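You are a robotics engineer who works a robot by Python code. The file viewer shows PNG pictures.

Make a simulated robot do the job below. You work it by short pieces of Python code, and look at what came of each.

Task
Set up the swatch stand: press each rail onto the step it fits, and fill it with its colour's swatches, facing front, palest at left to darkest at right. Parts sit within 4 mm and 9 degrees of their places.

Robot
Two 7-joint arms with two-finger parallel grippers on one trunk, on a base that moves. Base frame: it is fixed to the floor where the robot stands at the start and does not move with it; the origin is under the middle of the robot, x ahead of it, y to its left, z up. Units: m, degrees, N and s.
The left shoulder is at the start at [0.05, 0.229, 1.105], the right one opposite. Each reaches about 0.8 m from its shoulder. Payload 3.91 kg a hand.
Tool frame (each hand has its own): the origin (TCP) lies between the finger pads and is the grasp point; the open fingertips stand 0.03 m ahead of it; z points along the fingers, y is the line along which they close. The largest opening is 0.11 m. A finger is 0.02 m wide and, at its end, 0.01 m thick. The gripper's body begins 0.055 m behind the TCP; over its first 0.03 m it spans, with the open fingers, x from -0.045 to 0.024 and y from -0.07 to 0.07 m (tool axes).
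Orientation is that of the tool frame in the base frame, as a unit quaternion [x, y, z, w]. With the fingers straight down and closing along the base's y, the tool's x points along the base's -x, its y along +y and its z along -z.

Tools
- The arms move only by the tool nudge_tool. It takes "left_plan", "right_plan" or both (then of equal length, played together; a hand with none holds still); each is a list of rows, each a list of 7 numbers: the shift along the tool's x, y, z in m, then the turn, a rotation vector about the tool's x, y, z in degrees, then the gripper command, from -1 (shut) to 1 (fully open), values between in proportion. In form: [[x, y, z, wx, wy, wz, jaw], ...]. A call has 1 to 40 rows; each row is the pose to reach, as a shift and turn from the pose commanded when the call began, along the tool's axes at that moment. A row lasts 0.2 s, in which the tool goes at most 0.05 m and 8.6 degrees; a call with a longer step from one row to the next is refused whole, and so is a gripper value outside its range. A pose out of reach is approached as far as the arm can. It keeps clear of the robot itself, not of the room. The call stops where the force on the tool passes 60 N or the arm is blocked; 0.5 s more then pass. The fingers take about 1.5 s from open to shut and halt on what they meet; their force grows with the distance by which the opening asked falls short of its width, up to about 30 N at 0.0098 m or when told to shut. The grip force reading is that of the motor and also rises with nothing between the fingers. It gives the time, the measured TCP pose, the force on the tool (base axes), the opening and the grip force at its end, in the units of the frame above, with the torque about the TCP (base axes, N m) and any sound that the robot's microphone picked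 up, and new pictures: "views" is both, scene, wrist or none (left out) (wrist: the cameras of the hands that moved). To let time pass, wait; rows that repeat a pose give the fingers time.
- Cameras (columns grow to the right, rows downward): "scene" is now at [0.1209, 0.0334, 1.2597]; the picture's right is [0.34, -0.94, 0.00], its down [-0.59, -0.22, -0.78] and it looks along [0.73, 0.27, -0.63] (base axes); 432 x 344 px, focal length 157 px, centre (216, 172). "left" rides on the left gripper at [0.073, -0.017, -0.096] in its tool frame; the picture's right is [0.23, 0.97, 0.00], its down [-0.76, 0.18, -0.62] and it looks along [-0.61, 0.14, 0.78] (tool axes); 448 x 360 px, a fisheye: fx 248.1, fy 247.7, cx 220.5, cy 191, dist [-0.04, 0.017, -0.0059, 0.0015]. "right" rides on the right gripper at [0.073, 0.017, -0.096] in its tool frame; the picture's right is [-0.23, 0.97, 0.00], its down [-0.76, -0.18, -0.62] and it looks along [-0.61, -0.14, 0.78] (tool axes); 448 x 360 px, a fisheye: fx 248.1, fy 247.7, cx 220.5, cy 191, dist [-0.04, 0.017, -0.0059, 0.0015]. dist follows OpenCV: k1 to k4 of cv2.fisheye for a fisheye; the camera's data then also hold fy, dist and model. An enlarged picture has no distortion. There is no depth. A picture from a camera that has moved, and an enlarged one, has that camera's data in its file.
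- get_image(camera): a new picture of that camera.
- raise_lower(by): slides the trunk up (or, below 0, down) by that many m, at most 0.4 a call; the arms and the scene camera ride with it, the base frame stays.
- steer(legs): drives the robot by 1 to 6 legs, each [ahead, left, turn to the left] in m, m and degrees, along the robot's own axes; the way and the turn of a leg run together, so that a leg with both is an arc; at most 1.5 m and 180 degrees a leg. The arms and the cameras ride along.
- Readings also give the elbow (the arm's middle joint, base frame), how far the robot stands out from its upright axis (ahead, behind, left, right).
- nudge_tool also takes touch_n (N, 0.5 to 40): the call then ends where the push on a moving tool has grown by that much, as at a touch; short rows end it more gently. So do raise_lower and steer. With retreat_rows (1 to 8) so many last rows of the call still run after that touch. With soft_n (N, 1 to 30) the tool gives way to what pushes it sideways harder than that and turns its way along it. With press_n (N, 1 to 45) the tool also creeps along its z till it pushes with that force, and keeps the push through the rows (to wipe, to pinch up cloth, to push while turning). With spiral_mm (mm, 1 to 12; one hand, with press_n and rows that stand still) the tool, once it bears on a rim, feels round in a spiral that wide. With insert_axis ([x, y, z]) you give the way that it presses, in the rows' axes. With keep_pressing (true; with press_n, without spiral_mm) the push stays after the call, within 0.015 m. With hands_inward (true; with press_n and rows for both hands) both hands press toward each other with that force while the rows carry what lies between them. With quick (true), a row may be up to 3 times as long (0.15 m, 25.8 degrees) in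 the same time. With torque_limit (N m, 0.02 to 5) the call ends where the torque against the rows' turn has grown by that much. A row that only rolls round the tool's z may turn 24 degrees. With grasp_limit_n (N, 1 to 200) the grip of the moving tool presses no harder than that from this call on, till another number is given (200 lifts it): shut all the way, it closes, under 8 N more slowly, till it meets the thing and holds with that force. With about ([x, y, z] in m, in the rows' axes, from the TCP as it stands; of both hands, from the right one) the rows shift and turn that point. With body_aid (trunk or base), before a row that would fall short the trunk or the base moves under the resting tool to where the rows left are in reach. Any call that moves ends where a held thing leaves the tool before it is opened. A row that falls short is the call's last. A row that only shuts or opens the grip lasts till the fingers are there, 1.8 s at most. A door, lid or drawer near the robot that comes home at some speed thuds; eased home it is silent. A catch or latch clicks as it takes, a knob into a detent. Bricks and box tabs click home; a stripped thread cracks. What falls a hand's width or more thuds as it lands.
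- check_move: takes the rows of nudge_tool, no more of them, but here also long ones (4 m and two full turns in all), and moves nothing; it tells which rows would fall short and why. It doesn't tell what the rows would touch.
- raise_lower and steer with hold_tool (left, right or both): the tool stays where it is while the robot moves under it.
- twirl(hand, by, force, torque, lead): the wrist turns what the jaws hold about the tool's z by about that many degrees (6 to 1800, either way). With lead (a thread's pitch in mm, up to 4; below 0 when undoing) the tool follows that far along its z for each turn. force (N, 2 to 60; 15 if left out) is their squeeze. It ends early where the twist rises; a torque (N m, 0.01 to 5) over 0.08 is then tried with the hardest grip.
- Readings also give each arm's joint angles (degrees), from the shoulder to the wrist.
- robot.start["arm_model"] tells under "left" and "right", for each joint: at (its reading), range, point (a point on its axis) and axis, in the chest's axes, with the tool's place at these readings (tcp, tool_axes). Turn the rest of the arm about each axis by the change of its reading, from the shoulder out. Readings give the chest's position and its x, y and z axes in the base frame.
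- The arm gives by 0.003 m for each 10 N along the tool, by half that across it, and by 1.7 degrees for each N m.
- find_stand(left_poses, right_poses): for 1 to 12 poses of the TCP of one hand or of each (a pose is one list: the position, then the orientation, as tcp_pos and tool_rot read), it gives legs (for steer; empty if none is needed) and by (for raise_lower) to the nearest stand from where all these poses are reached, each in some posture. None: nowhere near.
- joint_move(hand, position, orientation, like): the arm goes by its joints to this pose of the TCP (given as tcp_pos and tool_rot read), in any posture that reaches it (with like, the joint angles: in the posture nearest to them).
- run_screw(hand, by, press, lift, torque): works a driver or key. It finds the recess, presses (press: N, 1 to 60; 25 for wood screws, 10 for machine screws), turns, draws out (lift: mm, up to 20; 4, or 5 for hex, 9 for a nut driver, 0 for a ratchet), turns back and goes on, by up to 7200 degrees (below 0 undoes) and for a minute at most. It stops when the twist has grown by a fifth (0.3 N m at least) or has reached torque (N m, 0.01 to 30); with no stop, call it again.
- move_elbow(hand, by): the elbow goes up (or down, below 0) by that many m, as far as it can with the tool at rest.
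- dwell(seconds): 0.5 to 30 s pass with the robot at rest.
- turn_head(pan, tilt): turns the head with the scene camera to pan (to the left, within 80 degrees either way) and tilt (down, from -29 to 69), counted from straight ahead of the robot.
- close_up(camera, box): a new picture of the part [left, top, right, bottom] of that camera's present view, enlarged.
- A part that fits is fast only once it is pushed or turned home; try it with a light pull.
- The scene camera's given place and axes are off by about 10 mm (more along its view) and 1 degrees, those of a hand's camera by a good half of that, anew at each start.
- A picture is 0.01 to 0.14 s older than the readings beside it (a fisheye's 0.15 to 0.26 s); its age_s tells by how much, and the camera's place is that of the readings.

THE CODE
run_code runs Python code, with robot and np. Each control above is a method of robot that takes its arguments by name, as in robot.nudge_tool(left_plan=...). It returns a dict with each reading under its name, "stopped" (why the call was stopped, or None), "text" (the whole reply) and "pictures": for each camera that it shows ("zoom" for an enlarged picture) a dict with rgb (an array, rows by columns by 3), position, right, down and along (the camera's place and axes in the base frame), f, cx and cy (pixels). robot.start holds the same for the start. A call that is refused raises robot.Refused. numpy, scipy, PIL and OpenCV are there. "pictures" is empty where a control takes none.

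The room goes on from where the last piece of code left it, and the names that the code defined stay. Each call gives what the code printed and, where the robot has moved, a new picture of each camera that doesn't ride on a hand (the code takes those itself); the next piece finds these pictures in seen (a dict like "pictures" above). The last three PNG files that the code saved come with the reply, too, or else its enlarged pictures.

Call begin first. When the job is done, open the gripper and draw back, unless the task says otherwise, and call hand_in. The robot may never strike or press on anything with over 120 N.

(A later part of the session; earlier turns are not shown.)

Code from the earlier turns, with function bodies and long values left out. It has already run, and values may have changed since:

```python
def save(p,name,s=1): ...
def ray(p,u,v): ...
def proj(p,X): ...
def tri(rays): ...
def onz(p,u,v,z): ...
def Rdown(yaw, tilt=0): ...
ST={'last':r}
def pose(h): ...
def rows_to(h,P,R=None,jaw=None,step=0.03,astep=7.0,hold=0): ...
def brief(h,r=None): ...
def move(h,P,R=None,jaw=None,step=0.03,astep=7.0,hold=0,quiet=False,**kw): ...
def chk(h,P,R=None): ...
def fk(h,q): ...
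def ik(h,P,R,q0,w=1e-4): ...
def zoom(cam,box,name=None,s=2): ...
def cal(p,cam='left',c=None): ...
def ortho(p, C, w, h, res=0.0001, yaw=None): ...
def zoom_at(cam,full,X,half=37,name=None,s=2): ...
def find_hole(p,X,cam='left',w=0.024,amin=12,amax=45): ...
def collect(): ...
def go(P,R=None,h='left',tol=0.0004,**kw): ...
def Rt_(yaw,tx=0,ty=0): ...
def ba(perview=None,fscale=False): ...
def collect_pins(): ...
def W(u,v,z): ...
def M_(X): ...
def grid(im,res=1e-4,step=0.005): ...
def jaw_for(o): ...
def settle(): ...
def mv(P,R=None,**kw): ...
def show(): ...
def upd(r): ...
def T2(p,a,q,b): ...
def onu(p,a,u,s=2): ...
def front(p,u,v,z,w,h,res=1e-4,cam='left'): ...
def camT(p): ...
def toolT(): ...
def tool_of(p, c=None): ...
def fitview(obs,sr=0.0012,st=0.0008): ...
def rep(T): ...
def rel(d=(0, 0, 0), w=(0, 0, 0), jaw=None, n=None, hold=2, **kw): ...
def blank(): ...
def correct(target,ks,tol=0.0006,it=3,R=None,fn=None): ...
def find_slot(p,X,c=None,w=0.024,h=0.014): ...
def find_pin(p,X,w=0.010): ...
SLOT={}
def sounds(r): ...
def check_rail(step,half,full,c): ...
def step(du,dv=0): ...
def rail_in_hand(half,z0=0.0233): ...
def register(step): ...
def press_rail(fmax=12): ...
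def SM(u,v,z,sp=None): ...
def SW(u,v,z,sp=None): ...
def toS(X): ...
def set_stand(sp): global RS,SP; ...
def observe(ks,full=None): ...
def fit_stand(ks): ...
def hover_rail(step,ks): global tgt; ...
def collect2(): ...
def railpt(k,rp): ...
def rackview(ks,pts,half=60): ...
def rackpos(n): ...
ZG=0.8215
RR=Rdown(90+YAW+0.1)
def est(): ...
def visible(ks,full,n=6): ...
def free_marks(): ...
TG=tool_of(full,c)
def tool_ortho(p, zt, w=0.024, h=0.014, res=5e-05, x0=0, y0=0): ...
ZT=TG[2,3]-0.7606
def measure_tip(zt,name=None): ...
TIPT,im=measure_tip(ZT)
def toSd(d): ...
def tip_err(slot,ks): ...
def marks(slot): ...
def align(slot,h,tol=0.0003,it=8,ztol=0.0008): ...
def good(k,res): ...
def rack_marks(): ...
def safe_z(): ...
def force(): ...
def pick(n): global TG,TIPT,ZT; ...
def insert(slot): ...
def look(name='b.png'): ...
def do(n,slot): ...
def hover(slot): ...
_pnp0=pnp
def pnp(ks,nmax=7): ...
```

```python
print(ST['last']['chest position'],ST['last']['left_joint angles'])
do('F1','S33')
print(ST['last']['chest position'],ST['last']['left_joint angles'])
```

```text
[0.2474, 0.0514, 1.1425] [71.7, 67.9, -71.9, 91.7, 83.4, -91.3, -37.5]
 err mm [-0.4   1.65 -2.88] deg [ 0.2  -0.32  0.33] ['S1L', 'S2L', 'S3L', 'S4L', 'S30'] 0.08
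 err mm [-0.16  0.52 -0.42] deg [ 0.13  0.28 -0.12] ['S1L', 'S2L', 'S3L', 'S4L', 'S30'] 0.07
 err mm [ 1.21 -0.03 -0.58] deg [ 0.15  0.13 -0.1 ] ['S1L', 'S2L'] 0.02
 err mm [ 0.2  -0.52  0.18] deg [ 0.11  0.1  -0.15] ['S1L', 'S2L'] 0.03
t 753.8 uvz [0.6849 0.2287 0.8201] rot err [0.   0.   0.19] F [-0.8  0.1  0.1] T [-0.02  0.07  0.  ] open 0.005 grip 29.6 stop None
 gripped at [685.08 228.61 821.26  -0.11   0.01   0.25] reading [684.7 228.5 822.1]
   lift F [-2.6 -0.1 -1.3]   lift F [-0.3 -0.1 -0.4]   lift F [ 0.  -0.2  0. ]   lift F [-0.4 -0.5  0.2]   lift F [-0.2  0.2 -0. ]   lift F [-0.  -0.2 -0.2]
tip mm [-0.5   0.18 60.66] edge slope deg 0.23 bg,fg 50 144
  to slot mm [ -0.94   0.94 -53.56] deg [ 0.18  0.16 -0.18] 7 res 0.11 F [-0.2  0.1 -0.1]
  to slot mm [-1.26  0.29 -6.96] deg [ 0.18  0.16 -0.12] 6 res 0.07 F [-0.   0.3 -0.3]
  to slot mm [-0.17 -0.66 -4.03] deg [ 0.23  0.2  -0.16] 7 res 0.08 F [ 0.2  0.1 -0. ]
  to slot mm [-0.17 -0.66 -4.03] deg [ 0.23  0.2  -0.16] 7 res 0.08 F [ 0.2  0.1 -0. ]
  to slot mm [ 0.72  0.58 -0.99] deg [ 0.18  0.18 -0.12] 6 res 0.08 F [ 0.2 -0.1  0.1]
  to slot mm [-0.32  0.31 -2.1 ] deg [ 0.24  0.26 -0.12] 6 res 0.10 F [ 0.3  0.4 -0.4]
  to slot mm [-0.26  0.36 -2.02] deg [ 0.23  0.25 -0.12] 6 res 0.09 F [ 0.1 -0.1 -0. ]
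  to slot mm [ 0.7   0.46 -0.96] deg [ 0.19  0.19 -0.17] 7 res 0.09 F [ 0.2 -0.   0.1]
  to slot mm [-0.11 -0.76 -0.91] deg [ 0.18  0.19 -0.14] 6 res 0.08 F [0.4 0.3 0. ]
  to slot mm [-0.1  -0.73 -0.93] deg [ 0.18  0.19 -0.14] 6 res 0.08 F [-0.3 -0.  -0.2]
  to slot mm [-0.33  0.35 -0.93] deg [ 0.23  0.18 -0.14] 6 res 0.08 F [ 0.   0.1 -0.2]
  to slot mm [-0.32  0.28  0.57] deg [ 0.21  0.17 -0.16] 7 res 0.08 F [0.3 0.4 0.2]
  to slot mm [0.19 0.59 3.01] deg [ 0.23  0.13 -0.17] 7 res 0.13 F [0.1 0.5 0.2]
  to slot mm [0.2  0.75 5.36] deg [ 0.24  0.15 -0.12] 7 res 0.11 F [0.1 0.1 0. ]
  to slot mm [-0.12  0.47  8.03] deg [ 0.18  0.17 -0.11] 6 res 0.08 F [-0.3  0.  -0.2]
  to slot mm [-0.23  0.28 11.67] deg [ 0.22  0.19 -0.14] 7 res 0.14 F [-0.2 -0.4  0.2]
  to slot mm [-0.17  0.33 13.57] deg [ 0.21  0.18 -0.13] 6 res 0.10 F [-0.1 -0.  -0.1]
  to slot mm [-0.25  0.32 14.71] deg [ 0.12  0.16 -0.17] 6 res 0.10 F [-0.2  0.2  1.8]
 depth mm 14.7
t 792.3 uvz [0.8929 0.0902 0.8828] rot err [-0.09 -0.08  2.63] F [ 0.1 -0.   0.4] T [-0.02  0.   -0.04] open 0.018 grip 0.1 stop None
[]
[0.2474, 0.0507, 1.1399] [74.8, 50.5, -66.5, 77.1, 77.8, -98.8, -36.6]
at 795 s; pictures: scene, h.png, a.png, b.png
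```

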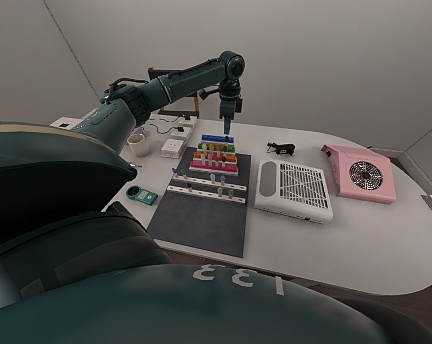

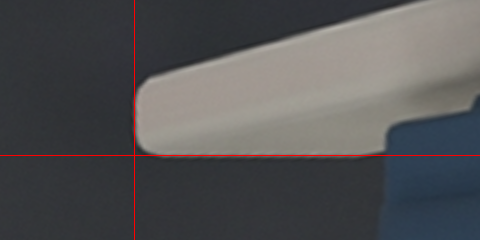

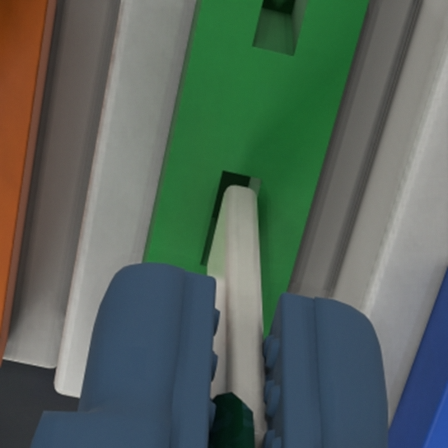

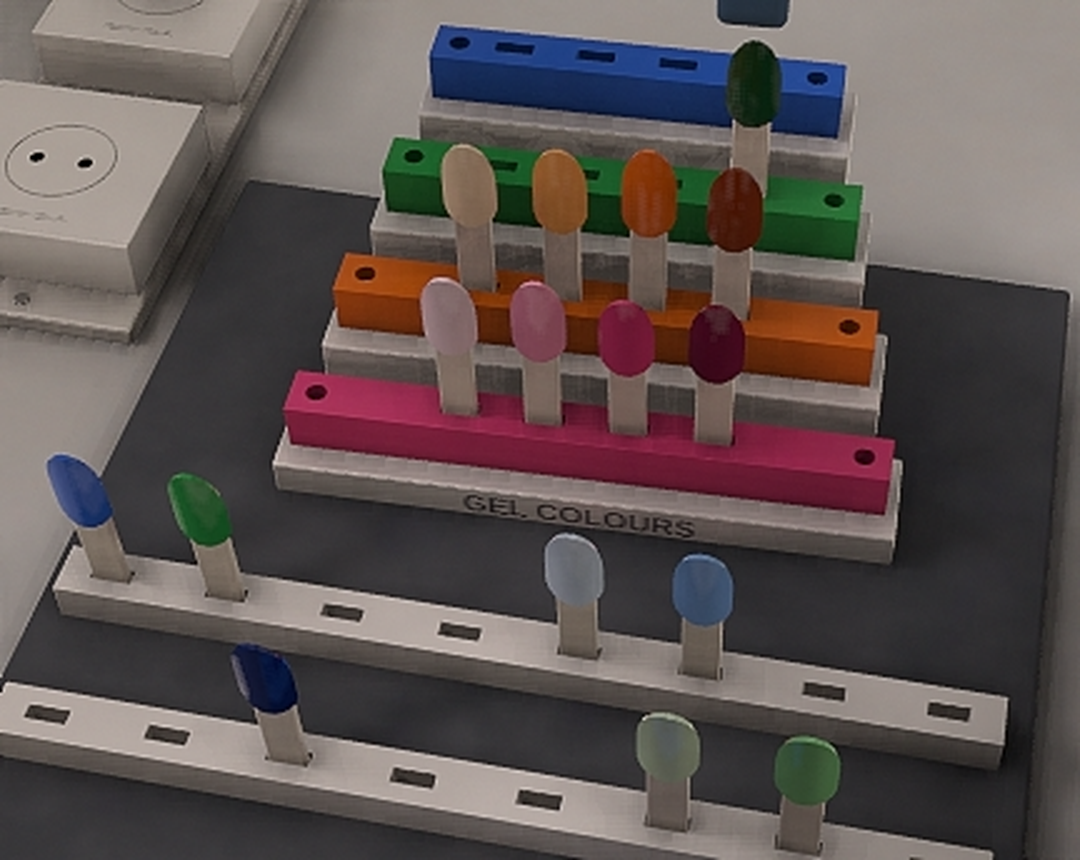

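```python
def look(name='b.png'):
    sc=robot.get_image(camera='scene')['pictures']['scene'];return zoom_at('scene',sc,W(0.81,0.13,0.835),half=46,name=name,s=2.5)
do('B1','S32')
```

```text
err mm [ 0.89 -0.1  -1.14] deg [-0.    0.07  0.14] ['S1L', 'S2L', 'S3L', 'S4L', 'S30'] 0.06
 err mm [ 1.41 -0.26 -1.55] deg [-0.04  0.08  0.08] ['S1L', 'S2L'] 0.02
 err mm [ 0.31 -0.45 -0.53] deg [0.02 0.01 0.14] ['S1L', 'S2L'] 0.01
t 805.8 uvz [0.7406 0.2297 0.823 ] rot err [-0.05  0.41 -0.13] F [ 0.1  0.1 -0. ] T [-0.01  0.    0.01] open 0.0053 grip 29.6 stop None
 gripped at [740.12 228.74 821.59  -0.04   0.39   0.07] reading [740.   230.14 821.46]
   lift F [ 0.2 -0.2  0.1]   lift F [-0.1  0.2  0.2]   lift F [ 0.1  0.1 -0.2]   lift F [ 0.9 -0.5 -0.6]   lift F [0.1 0.  0.1]   lift F [-0.1  0.1 -0.3]
tip mm [-0.85  0.31 60.99] edge slope deg 0.19 bg,fg 48 142
  to slot mm [  0.01  -0.98 -75.44] deg [-0.02  0.07  0.23] 6 res 0.07 F [-0.1  0.  -0.1]
  to slot mm [-0.45  1.59 -6.66] deg [0.   0.1  0.23] 6 res 0.08 F [ 0.  -0.1 -0.4]
  to slot mm [-0.27  0.52 -4.37] deg [0.05 0.02 0.23] 6 res 0.07 F [0.1 0.1 0.1]
  to slot mm [-0.27  0.52 -4.37] deg [0.05 0.02 0.23] 6 res 0.07 F [0.1 0.1 0.1]
  to slot mm [ 0.54 -0.24 -0.82] deg [ 0.   -0.03  0.22] 6 res 0.09 F [ 0.1 -0.2 -0.5]
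  to slot mm [ 0.47 -0.37 -2.11] deg [-0.05  0.03  0.18] 6 res 0.08 F [-0.2  0.2  0. ]
  to slot mm [-0.56 -0.6  -1.02] deg [-0.02  0.08  0.17] 6 res 0.09 F [-0.2 -0.1 -0.2]
  to slot mm [ 0.32  0.63 -0.92] deg [0.   0.04 0.2 ] 6 res 0.08 F [-0.2  0.   0.1]
  to slot mm [ 0.33  0.7  -2.03] deg [-0.01  0.05  0.21] 6 res 0.10 F [-0.1 -0.3 -0.2]
  to slot mm [-0.18  0.04 -1.39] deg [0.01 0.01 0.19] 6 res 0.08 F [ 0. -0.  0.]
  to slot mm [-0.08 -0.18  1.14] deg [0.   0.08 0.23] 6 res 0.10 F [0.1 0.  0.2]
  to slot mm [-0.15  0.05  2.87] deg [0.03 0.02 0.25] 6 res 0.08 F [ 0.2 -0.   0.3]
  to slot mm [-0.1   0.02  5.86] deg [-0.05  0.02  0.18] 6 res 0.11 F [ 0.4  0.1 -0. ]
  to slot mm [-0.48  0.03  8.51] deg [0.02 0.01 0.23] 6 res 0.10 F [-0.2 -0.5 -0.1]
  to slot mm [-0.47  0.07 10.87] deg [0.04 0.02 0.21] 6 res 0.09 F [-0.3  0.1  0.3]
  to slot mm [-0.4   0.05 13.18] deg [-0.05 -0.02  0.18] 6 res 0.11 F [-0.1  0.2 -0.3]
  to slot mm [-0.39  0.08 14.74] deg [0.01 0.03 0.19] 6 res 0.12 F [0.  0.1 2.1]
 depth mm 14.7
t 843.5 uvz [0.891  0.1189 0.8831] rot err [0.   0.   2.22] F [ 0.3  0.3 -0.1] T [0.   0.03 0.  ] open 0.018 grip 0.1 stop None
[]
at 846 s; pictures: scene, h.png, a.png, b.png
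```

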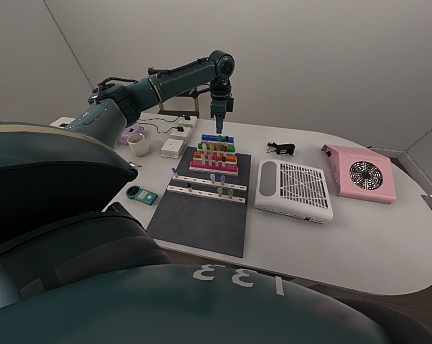

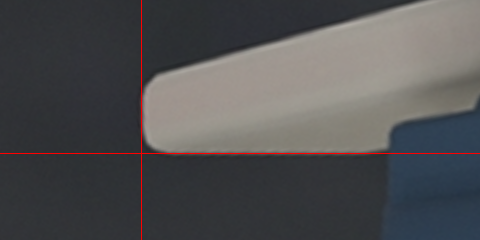

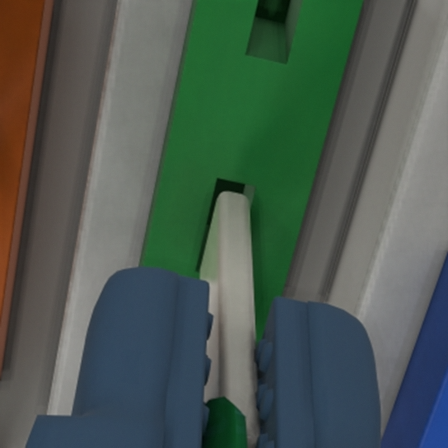

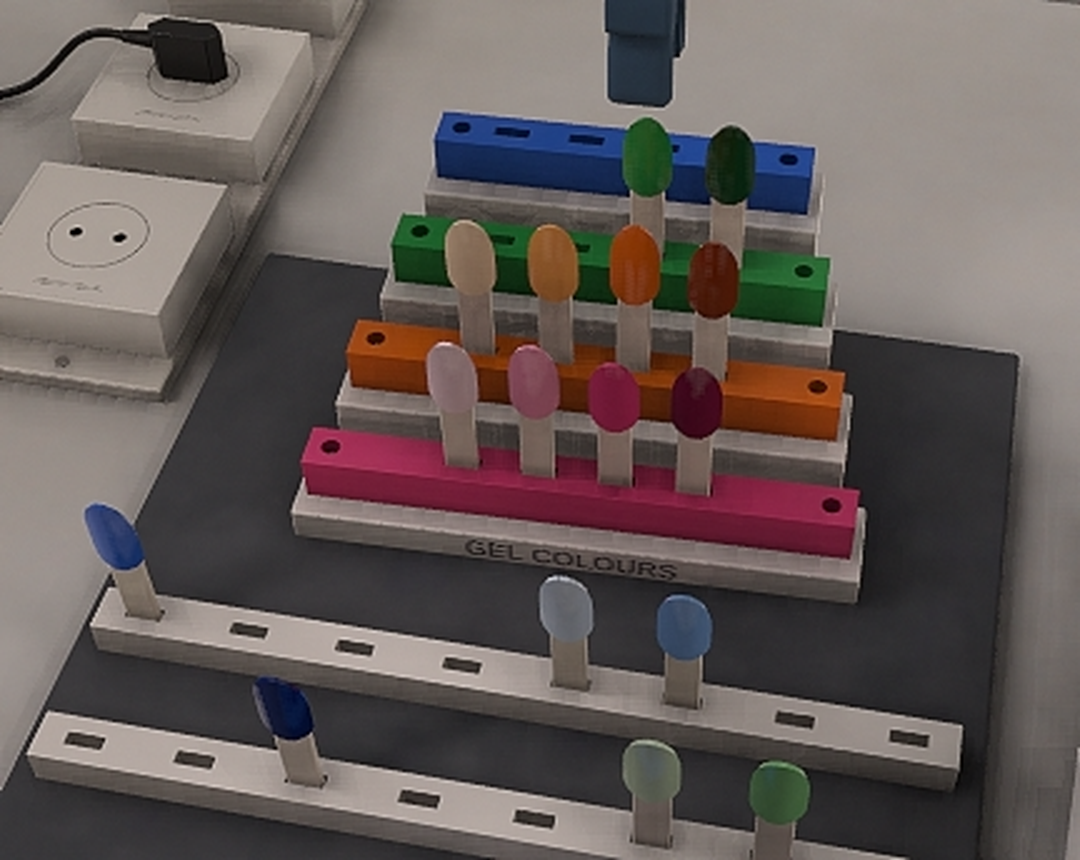

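```python
do('F6','S31')
```

```text
err mm [-1.    0.05 -2.78] deg [ 0.08 -0.02 -0.26] ['S1R', 'S2R', 'S3R'] 0.05
 err mm [ 0.37  0.24 -0.22] deg [-0.04  0.43  0.25] ['S1R', 'S2R', 'S3R'] 0.05
 err mm [ 0.38 -0.19  1.65] deg [-0.04  0.41  0.27] ['S1R', 'S2R'] 0.03
 err mm [-0.2   0.81 -0.27] deg [ 0.16 -0.08  0.21] ['S1R', 'S2R'] 0.02
 err mm [-0.01 -0.34 -0.26] deg [ 0.15 -0.1  -0.24] ['S1R', 'S2R'] 0.05
t 860.2 uvz [0.6853 0.039  0.8221] rot err [0.01 0.16 0.35] F [0.1 0.  0.1] T [ 0.02 -0.   -0.02] open 0.0054 grip 30.1 stop None
 gripped at [685.76  38.54 821.78  -0.16   0.09   0.34] reading [685.73  38.67 822.83]
   lift F [ 0.2 -0.   0.4]   lift F [ 0.  -0.   0.1]   lift F [ 0.1 -0.2 -0.1]   lift F [-0.4  0.1 -0.3]   lift F [ 0.1  0.  -0. ]   lift F [ 0.3  0.1 -0.3]
tip mm [-0.3   0.17 61.18] edge slope deg 0.42 bg,fg 55 158
  to slot mm [  0.81   3.62 -76.62] deg [-0.09 -0.   -0.06] 7 res 0.10 F [ 0.2  0.1 -0.1]
  to slot mm [-0.19 -0.71 -7.42] deg [-0.07 -0.01 -0.1 ] 7 res 0.08 F [ 0.   0.3 -0.3]
  to slot mm [-0.58  0.34 -4.26] deg [-0.05  0.02 -0.07] 7 res 0.12 F [ 0.3 -0.1 -0.1]
  to slot mm [-0.58  0.34 -4.26] deg [-0.05  0.02 -0.07] 7 res 0.12 F [ 0.3 -0.1 -0.1]
  to slot mm [ 0.48  0.46 -1.9 ] deg [-0.06  0.01 -0.07] 7 res 0.08 F [-0.1  0.2 -0.3]
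  to slot mm [-0.48 -0.01 -0.69] deg [-0.06  0.01 -0.07] 7 res 0.13 F [ 0.2 -0.1 -0. ]
  to slot mm [0.08 0.08 1.45] deg [-0.09 -0.03 -0.08] 7 res 0.07 F [ 0.  0. -0.]
  to slot mm [0.07 0.17 2.71] deg [-0.12 -0.01 -0.1 ] 7 res 0.10 F [ 0.2  0.3 -0.2]
  to slot mm [ 0.15 -0.42  6.04] deg [-0.01  0.05 -0.09] 7 res 0.12 F [ 0.3 -0.6  0.1]
  to slot mm [ 0.09 -0.43  9.43] deg [-0.07  0.02 -0.09] 7 res 0.11 F [ 0.2 -0.4  0.2]
  to slot mm [ 0.08 -0.37 11.51] deg [-0.08 -0.   -0.06] 7 res 0.10 F [ 0.2 -0.2 -0. ]
  to slot mm [ 0.08 -0.38 13.49] deg [-0.08 -0.05 -0.06] 7 res 0.14 F [-0.  -0.2 -0.3]
  to slot mm [-0.29 -0.4  13.62] deg [-0.02 -0.13 -0.02] 7 res 0.12 F [-2.2 -0.3  3.7]
 depth mm 13.6
t 893.4 uvz [0.8899 0.148  0.8853] rot err [-0.47  0.19  2.31] F [-0.7  0.2 -0. ] T [-0.05  0.02  0.  ] open 0.0181 grip 0.0 stop None
[]
at 896 s; pictures: scene, h.png, a.png, b.png
```

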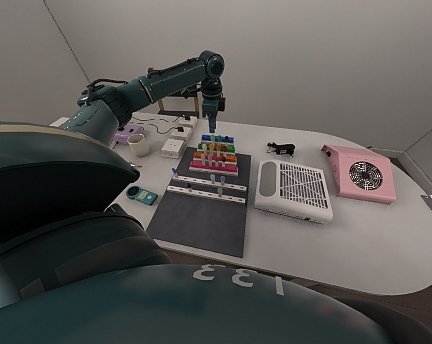

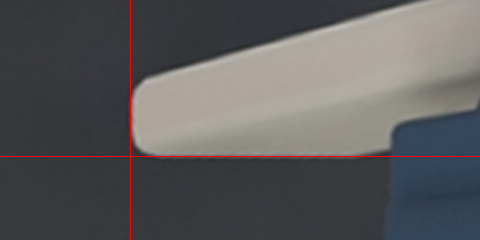

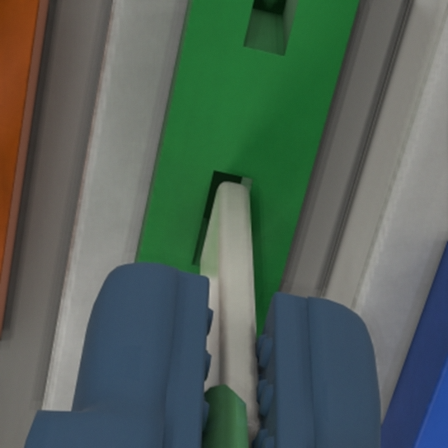

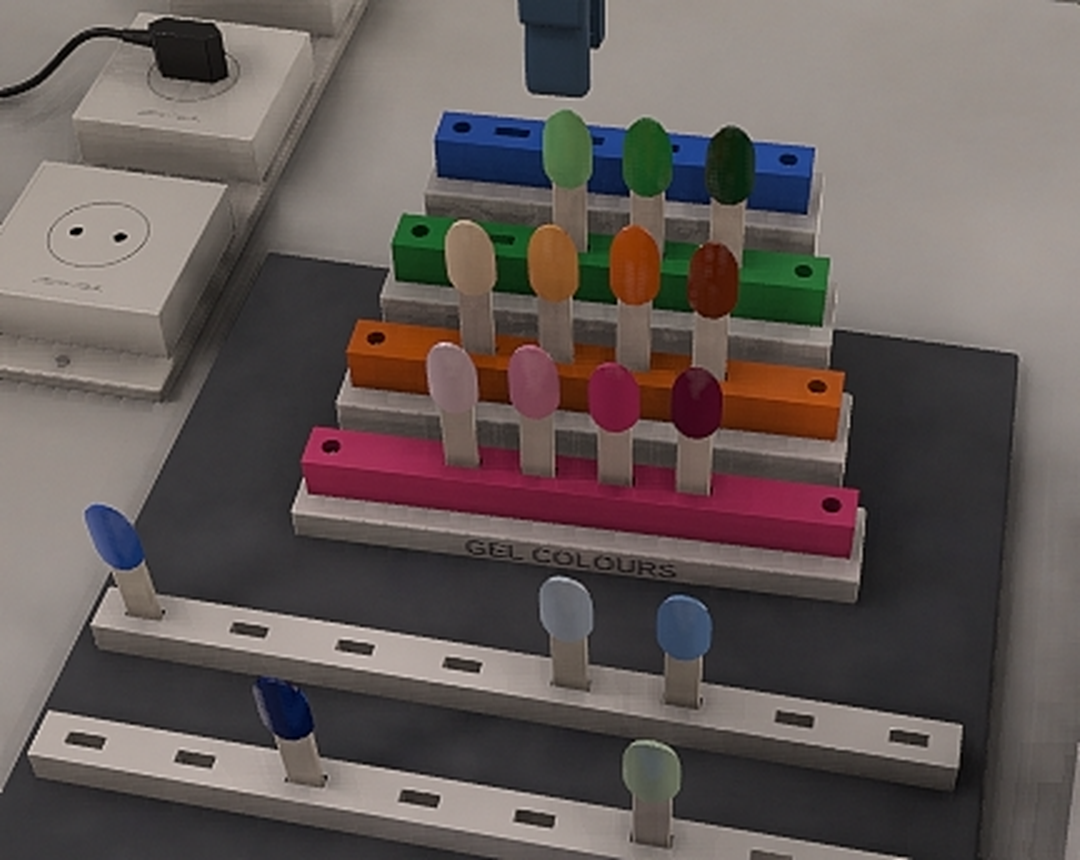

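```python
do('F5','S30')
```

```text
err mm [ 0.56 -0.68 -3.19] deg [0.09 0.18 0.27] ['S1L', 'S1R', 'S2R'] 0.09
 err mm [ 0.28  0.42 -0.38] deg [ 0.08  0.11 -0.25] ['S1L', 'S1R', 'S2R'] 0.06
 err mm [-0.08  0.68  0.5 ] deg [ 0.02  0.08 -0.23] ['S1R', 'S2R'] 0.03
 err mm [-0.14  0.73  0.56] deg [ 0.02  0.08 -0.23] ['S1R', 'S2R'] 0.04
 err mm [ 0.2  -0.74 -0.65] deg [ 0.08 -0.37  0.33] ['S1R', 'S2R'] 0.06
 err mm [ 0.27  0.09 -0.01] deg [0.08 0.13 0.29] ['S1R', 'S2R'] 0.03
t 911.8 uvz [0.6847 0.0763 0.8213] rot err [-0.02 -0.32  0.03] F [ 0.  -0.1  0.1] T [ 0.02 -0.    0.  ] open 0.0052 grip 30.0 stop None
 gripped at [685.2   76.16 821.58  -0.02  -0.17   0.11] reading [685.44  76.7  822.74]
   lift F [ 0.2  0.3 -0. ]   lift F [-0.   0.1 -0.1]   lift F [ 0.1 -0.1  0.1]   lift F [-0.1 -0.3 -0.2]   lift F [ 0.2  0.2 -0. ]   lift F [0.1 0.2 0.2]
tip mm [-0.05  0.12 60.98] edge slope deg -0.11 bg,fg 54 156
  to slot mm [  1.07   1.07 -76.59] deg [ 0.07 -0.03 -0.31] 7 res 0.12 F [ 0.1  0.4 -0.1]
  to slot mm [-0.7   1.25 -6.46] deg [ 0.05 -0.09 -0.32] 5 res 0.04 F [ 0.2  0.1 -0.2]
  to slot mm [-0.31 -0.46 -4.04] deg [ 0.07 -0.02 -0.35] 5 res 0.05 F [0.1 0.1 0. ]
  to slot mm [-0.31 -0.46 -4.04] deg [ 0.08 -0.02 -0.34] 5 res 0.05 F [0.1 0.1 0. ]
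  to slot mm [-0.3  -0.4  -0.97] deg [ 0.05 -0.07 -0.34] 5 res 0.03 F [-0.  -0.1  0. ]
  to slot mm [-0.4   0.12  0.31] deg [ 0.06 -0.02 -0.35] 5 res 0.03 F [ 0.1  0.2 -0.2]
  to slot mm [-0.33 -0.03  2.21] deg [ 0.04 -0.01 -0.34] 5 res 0.09 F [ 0.1 -0.1  0.2]
  to slot mm [ 0.35 -0.23  4.98] deg [ 0.07  0.01 -0.35] 5 res 0.09 F [ 0.1 -0.1  0.2]
  to slot mm [0.53 0.27 8.09] deg [ 0.05  0.14 -0.32] 5 res 0.04 F [2.1 0.2 0.3]
  to slot mm [-0.03 -0.07 11.3 ] deg [ 0.07 -0.1  -0.33] 5 res 0.04 F [-0.3  0.1 -0.1]
  to slot mm [-0.15  0.07 13.42] deg [ 0.07 -0.13 -0.32] 5 res 0.05 F [-0.5  0.2  0.2]
  to slot mm [-0.18  0.   13.82] deg [ 0.08 -0.04 -0.34] 5 res 0.04 F [-0.5  0.2  3.9]
 depth mm 13.8
t 943.8 uvz [0.8891 0.1742 0.8845] rot err [-0.16  0.01  2.72] F [ 0.1 -0.1 -0.2] T [-0.   -0.01  0.  ] open 0.0183 grip 0.0 stop None
[]
at 946 s; pictures: scene, h.png, a.png, b.png
```

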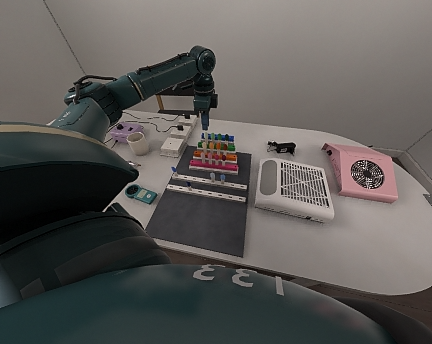

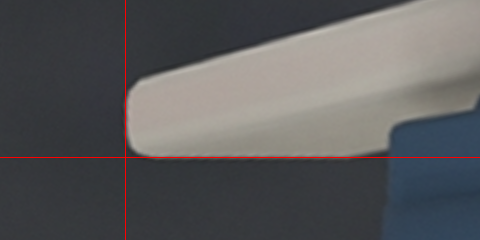

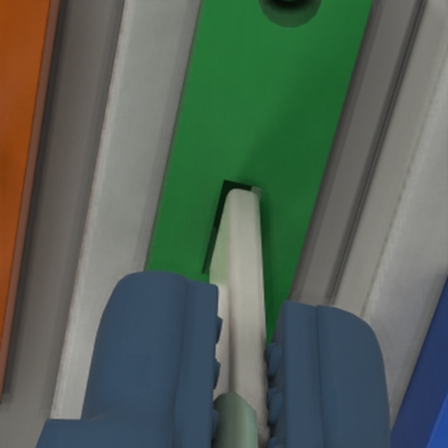

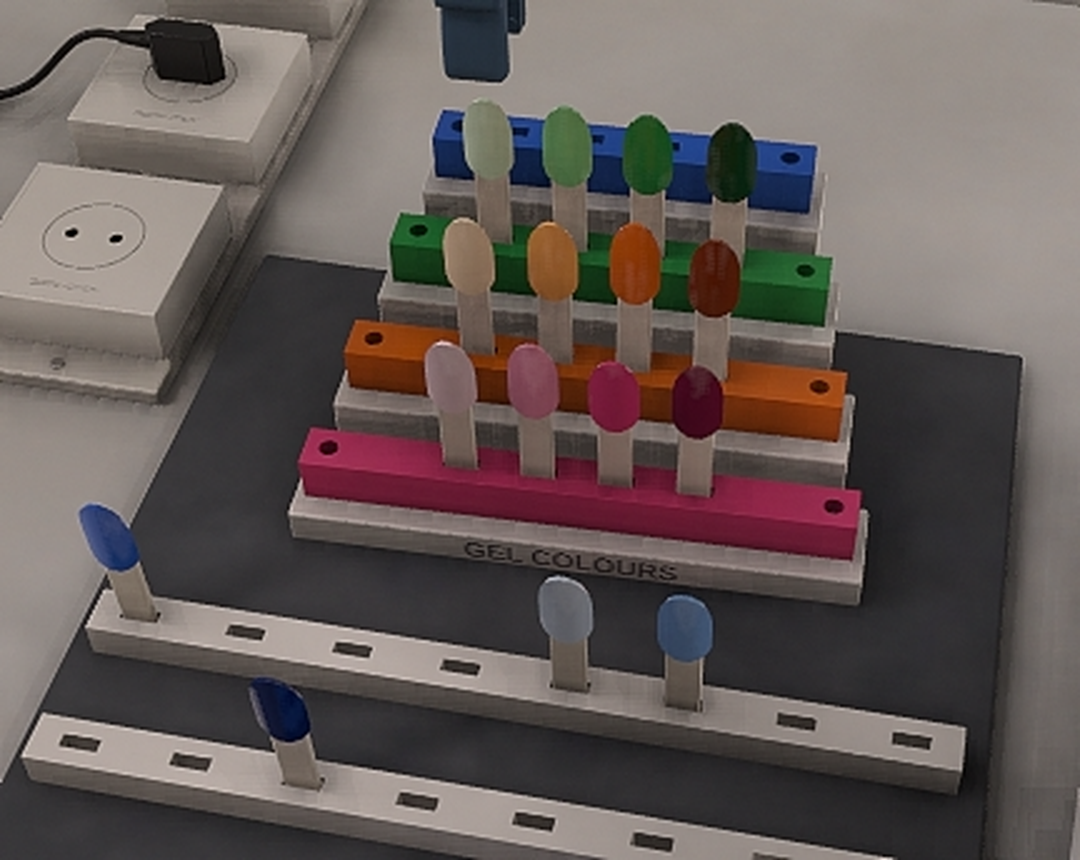

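```python
_marks0=marks
def marks(slot):
    ks=_marks0(slot)
    return ks+[k for k in ['S3R','S1L','S1R'] if k not in ks]
print(chk('left',SLOT['S43']+[0,0,0.115],RS))
do('F2','S43')
```

```text
every row is in reach
 err mm [-1.46 -0.08 -0.56] deg [0.04 0.25 0.06] ['S1L', 'S2L', 'S3L'] 0.03
Traceback (most recent call last):
  File "code82", line 6, in <module>
    do('F2','S43')
    ~~^^^^^^^^^^^^
  File "code73", line 2, in do
    im=pick(n);save(im,'h.png')
  File "code70", line 28, in pick
    r=rel((0,0,ZG-0.874),n=6,touch_n=3);assert not r['stopped'],r['stopped']
                                               ^^^^^^^^^^^^^^^^
AssertionError: stopped in row 2 (left hand): the force on the tool changed by as much as was asked; the commanded pose now lies on the row's line, as far along as the tool got
at 952 s; pictures: scene, 3400_zoom.png, 3401_zoom.png, 3402_zoom.png
```

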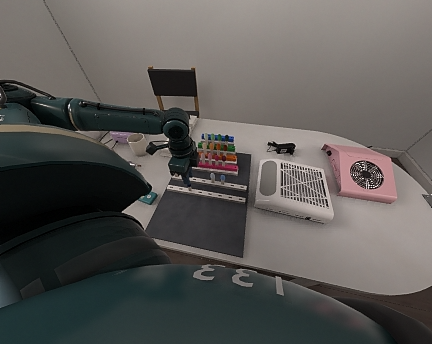

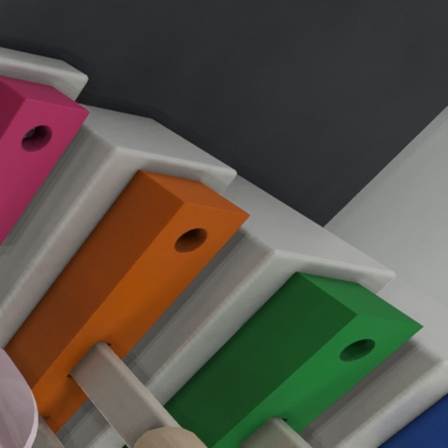

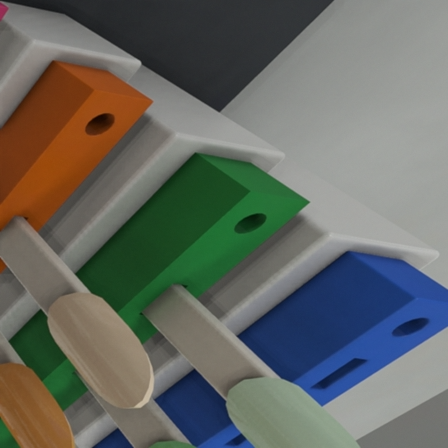

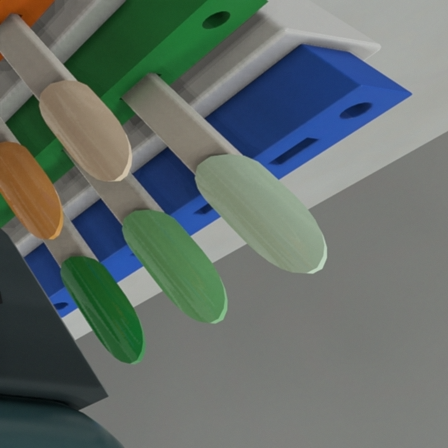

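```python
print(ST['last']['text']);show();settle();show()
full=robot.get_image(camera='left')['pictures']['left'];save(full,'left.png',2)
rp=rackpos('F2');zoom_at('left',full,W(rp[0],rp[1],0.82),half=45,name='a.png');look()
```

```text
time_s: 952.1
left_tcp_pos: [0.6572, 0.2745, 0.8659]
left_tool_rot: [0.661, 0.751, 0.001, 0.002]
left_force: [0.1, -0.3, 0.6]
left_wrist_torque: [0.0, 0.0, 0.03]
left_opening: 0.0205
left_grip_force: 0.1
left_joint angles: [54.0, 87.0, -70.3, 129.7, 77.9, -78.6, -19.2]
left_elbow: [0.5057, 0.5289, 1.1177]
right_tcp_pos: [0.4582, -0.3408, 1.0626]
right_tool_rot: [0.939, 0.343, 0.001, 0.002]
right_force: [-0.1, 0.5, -1.0]
right_wrist_torque: [0.01, -0.02, -0.01]
right_opening: 0.1102
right_grip_force: 0.1
right_joint angles: [122.9, 74.1, -101.0, 126.3, -70.8, 101.3, -6.7]
right_elbow: [0.2001, -0.4868, 1.185]
left joints allow a turn about the tool's z of: [150.0, -190.0]
trunk travel left (down, up): [-0.354, 0.149]
robot x, y, heading: [0.2481, 0.0526, -19.5]
stands out: [0.406, 0.295, 0.601, 0.586]
chest position: [0.2465, 0.0519, 1.1337]
chest axes: [[0.9407, -0.3392, 0.0001], [0.3392, 0.9407, 0.0001], [-0.0002, -0.0001, 1.0]]
head pan, tilt: [38.0, 48.0]
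stops so far: 1
stopped in row 2 (left hand): the force on the tool changed by as much as was asked; the commanded pose now lies on the row's line, as far along as the tool got
t 952.1 uvz [0.6869 0.1882 0.8659] rot err [-0.1  -0.24 -0.06] F [ 0.1 -0.3  0.6] T [0.   0.   0.03] open 0.0205 grip 0.1 stop stopped in row 2 (left hand): the force on the tool changed by as much as was asked; the commanded pose now lies on the row's line, as far along as the tool got
t 952.9 uvz [0.6883 0.1899 0.8662] rot err [-0.02 -0.32 -0.06] F [ 0.  -0.1  0. ] T [ 0.02 -0.03 -0.04] open 0.0205 grip 0.0 stop None
at 953 s; pictures: scene, left.png, a.png, b.png
```

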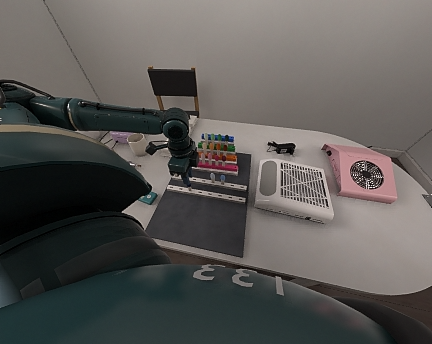

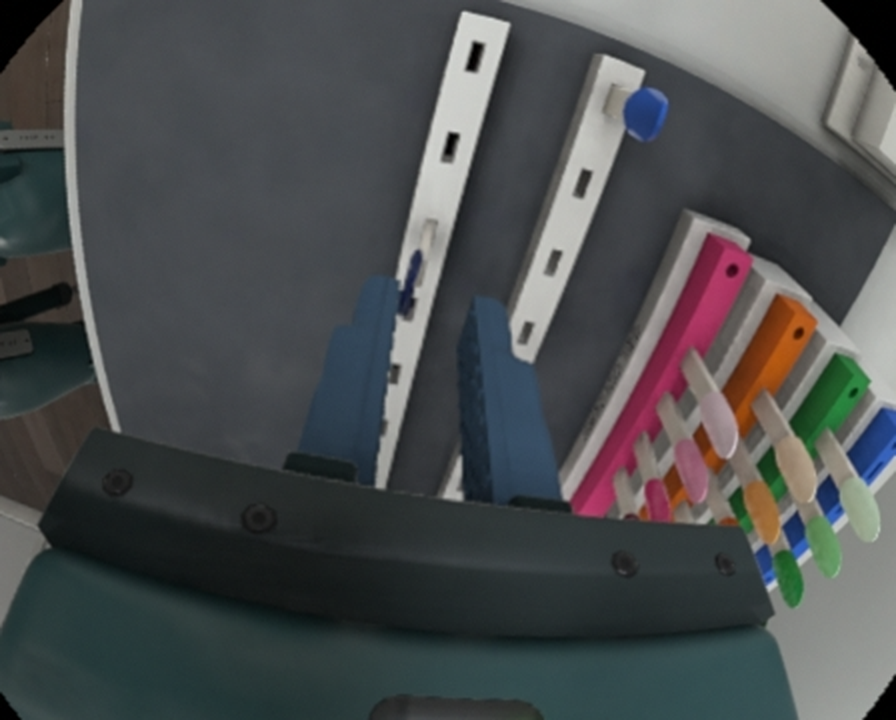

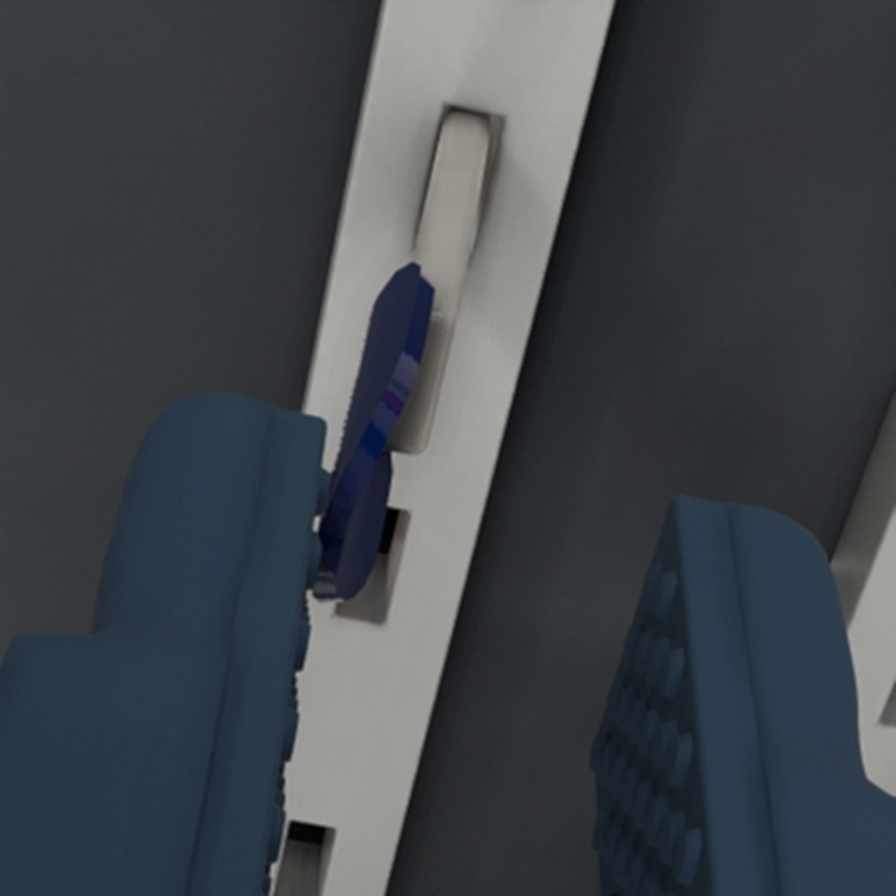

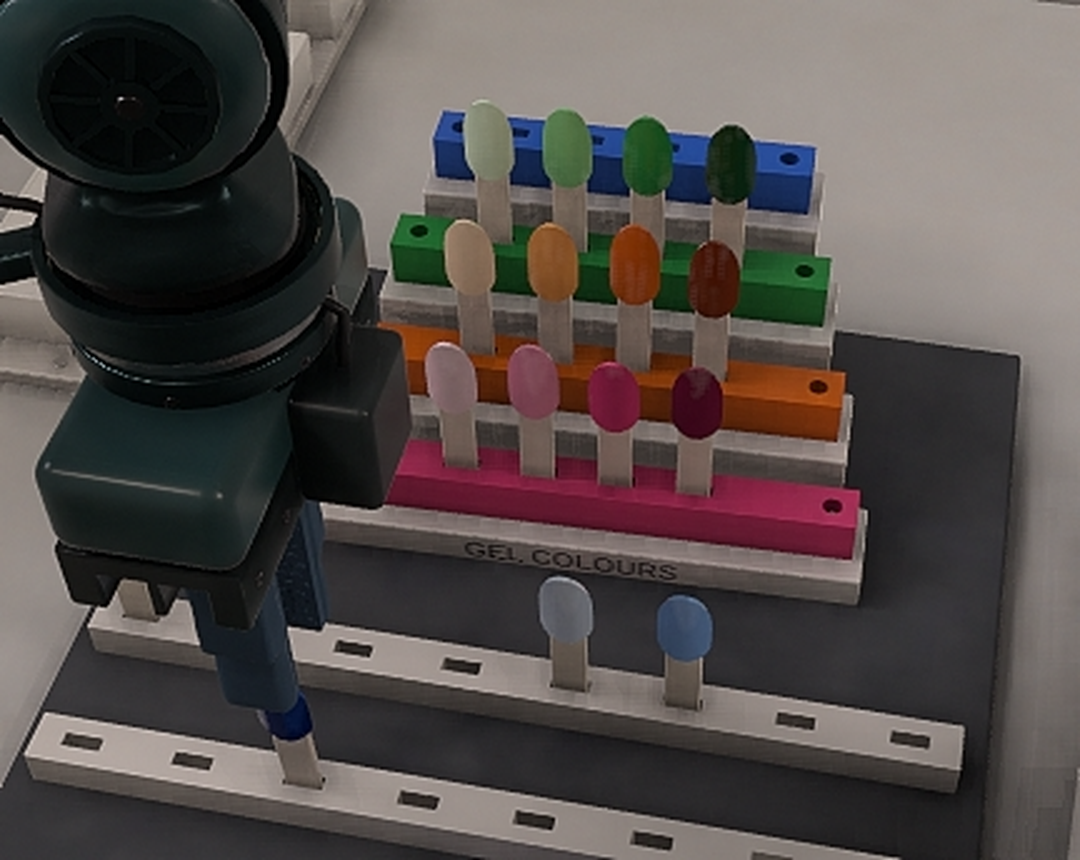

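```python
def pick(n,resume=False):
    global ZT,TIPT,TG
    rp=rackpos(n);tg=np.r_[rp[0]-0.0001,rp[1],ZG];zs=safe_z()+0.029+0.012;ua=tg[0]-0.0025
    if not resume:
        p=M_(pose('left')[0])
        if p[2]<zs-0.003: rel((0,0,zs-p[2]))
        mv(W(ua,tg[1],max(zs,p[2])),RR,jaw=jaw_for(0.022));mv(W(ua,tg[1],0.876),RR)
    assert abs(ST['last']['left_opening']-0.021)<0.003
    full,c=correct((ua,tg[1],0.874),rack_marks(),R=RR,tol=0.001,it=2)
    r=rel((0,0,ZG-0.874),n=8,touch_n=3);assert not r['stopped'],r['stopped']
    settle();full,c=correct(tg,rack_marks(),R=RR,tol=0.0006,it=3)
    r=rel(jaw=-1,hold=4);show();assert 0.0035<ST['last']['left_opening']<0.007
    full,c,used,e=pnp(rack_marks());TG=tool_of(full,c);ZT=TG[2,3]-0.7606;print(' gripped at',rep(TG),'reading',rep(tool_of(full))[:3])
    for i in range(6):
        r=rel((0,0,0.003),n=2,hold=3);F=force();print('   lift F',F.round(1),end='')
        assert np.linalg.norm(F)<6 and not r['stopped'],F
        if np.hypot(F[0],F[1])>1.8: rel((0.0004*np.sign(F[0])*(abs(F[0])>1.2),0.0004*np.sign(F[1])*(abs(F[1])>1.2),0),hold=1)
    print()
    r=rel((0,0,0.073),n=4);mv(W(0.768,0.125,0.914),RS)
    TIPT,im=measure_tip(ZT);return im
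rel((0,0,0.008));settle()
im=pick('F2',resume=True);save(im,'h.png')
d,w,full,c=hover('S43');zoom_at('left',full,SLOT['S43'],name='a.png',s=1)
insert('S43');look()
```

```text
err mm [-3.39  0.03 -0.21] deg [0.06 0.27 0.02] ['S1L', 'S2L', 'S3L'] 0.07
 err mm [-0.45 -0.47 -0.31] deg [0.15 0.19 0.03] ['S1L', 'S2L', 'S3L'] 0.05
 err mm [ 1.52  1.43 -0.54] deg [-0.41  0.11  0.01] ['S1L', 'S2L'] 0.01
 err mm [ 1.   -0.29 -0.9 ] deg [ 0.18 -0.26  0.06] ['S1L', 'S2L'] 0.02
 err mm [ 0.47 -0.5  -0.18] deg [0.21 0.19 0.04] ['S1L', 'S2L'] 0.02
t 963.9 uvz [0.6837 0.1902 0.8223] rot err [-0.26 -0.23  0.03] F [-0.3 -0.   0.3] T [0.   0.01 0.  ] open 0.0052 grip 30.1 stop None
 gripped at [685.   190.64 821.58  -0.21  -0.13   0.06] reading [685.07 190.32 822.67]
   lift F [-0.1  0.1 -0.4]   lift F [ 0.1 -0.3 -0.1]   lift F [ 0.2 -0.2  0.1]   lift F [-0.1 -0.4 -0.1]   lift F [ 0.1  0.2 -0. ]   lift F [-0.2 -0.1  0.1]
tip mm [-0.6   0.24 60.98] edge slope deg 0.03 bg,fg 48 143
  to slot mm [ -0.6    2.76 -53.18] deg [-0.08  0.02  0.38] 6 res 0.03 F [ 0.  -0.2  0.1]
  to slot mm [-0.5  -0.59 -7.39] deg [-0.06  0.09  0.37] 5 res 0.05 F [-0.1  0.1 -0.1]
  to slot mm [ 0.28  0.55 -4.46] deg [-0.07  0.08  0.38] 5 res 0.04 F [ 0.   0.1 -0.4]
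  to slot mm [ 0.28  0.55 -4.46] deg [-0.07  0.08  0.38] 5 res 0.04 F [ 0.   0.1 -0.4]
  to slot mm [-0.57 -0.67 -0.63] deg [-0.09  0.04  0.36] 5 res 0.03 F [0.1 0.2 0. ]
  to slot mm [ 0.31  0.62 -1.81] deg [-0.01  0.12  0.38] 5 res 0.04 F [-0.1 -0.2  0.2]
  to slot mm [ 0.45 -0.35 -0.65] deg [-0.01 -0.    0.37] 5 res 0.07 F [ 0.2  0.2 -0.1]
['heard: snap']
  to slot mm [ 0.31 -0.29  0.89] deg [0.03 0.13 0.1 ] 5 res 0.18 F [ 1.  -0.4  1.5]
  to slot mm [ 0.38 -0.31  0.88] deg [0.07 0.11 0.09] 5 res 0.19 F [ 1.2 -1.   1.5]
  to slot mm [ 0.6  -0.51  0.56] deg [0.24 0.22 0.21] 5 res 0.18 F [ 0.6 -2.3  0.6]
  to slot mm [-0.08 -0.42  0.9 ] deg [ 0.18 -0.01  0.15] 5 res 0.22 F [-1.3 -1.5  3.2]
  to slot mm [-0.38 -0.05  2.95] deg [0.08 0.1  0.16] 5 res 0.22 F [ 0.1 -1.1  2. ]
  to slot mm [-0.42 -0.04  6.34] deg [0.   0.05 0.14] 5 res 0.25 F [-0.1 -0.7 -0. ]
  to slot mm [-0.83  0.7   8.64] deg [-0.06  0.07  0.12] 5 res 0.21 F [-0.3  0.3  0.1]
  to slot mm [-0.73  0.72 11.09] deg [0.05 0.06 0.15] 5 res 0.20 F [-0.1 -0.2  0.2]
  to slot mm [-0.65  0.69 12.9 ] deg [-0.01  0.16  0.16] 5 res 0.21 F [-0.2 -0.1  0.1]
  to slot mm [-0.62  0.71 13.93] deg [-0.11  0.09  0.13] 5 res 0.24 F [0.1 0.4 2.5]
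 depth mm 13.9
t 1001.6 uvz [0.9271 0.0914 0.9052] rot err [ 0.16 -0.01  2.14] F [-0.   0.1  0.2] T [ 0.03 -0.01 -0.03] open 0.0182 grip 0.0 stop None
[]
at 1004 s; pictures: scene, h.png, a.png, b.png
```

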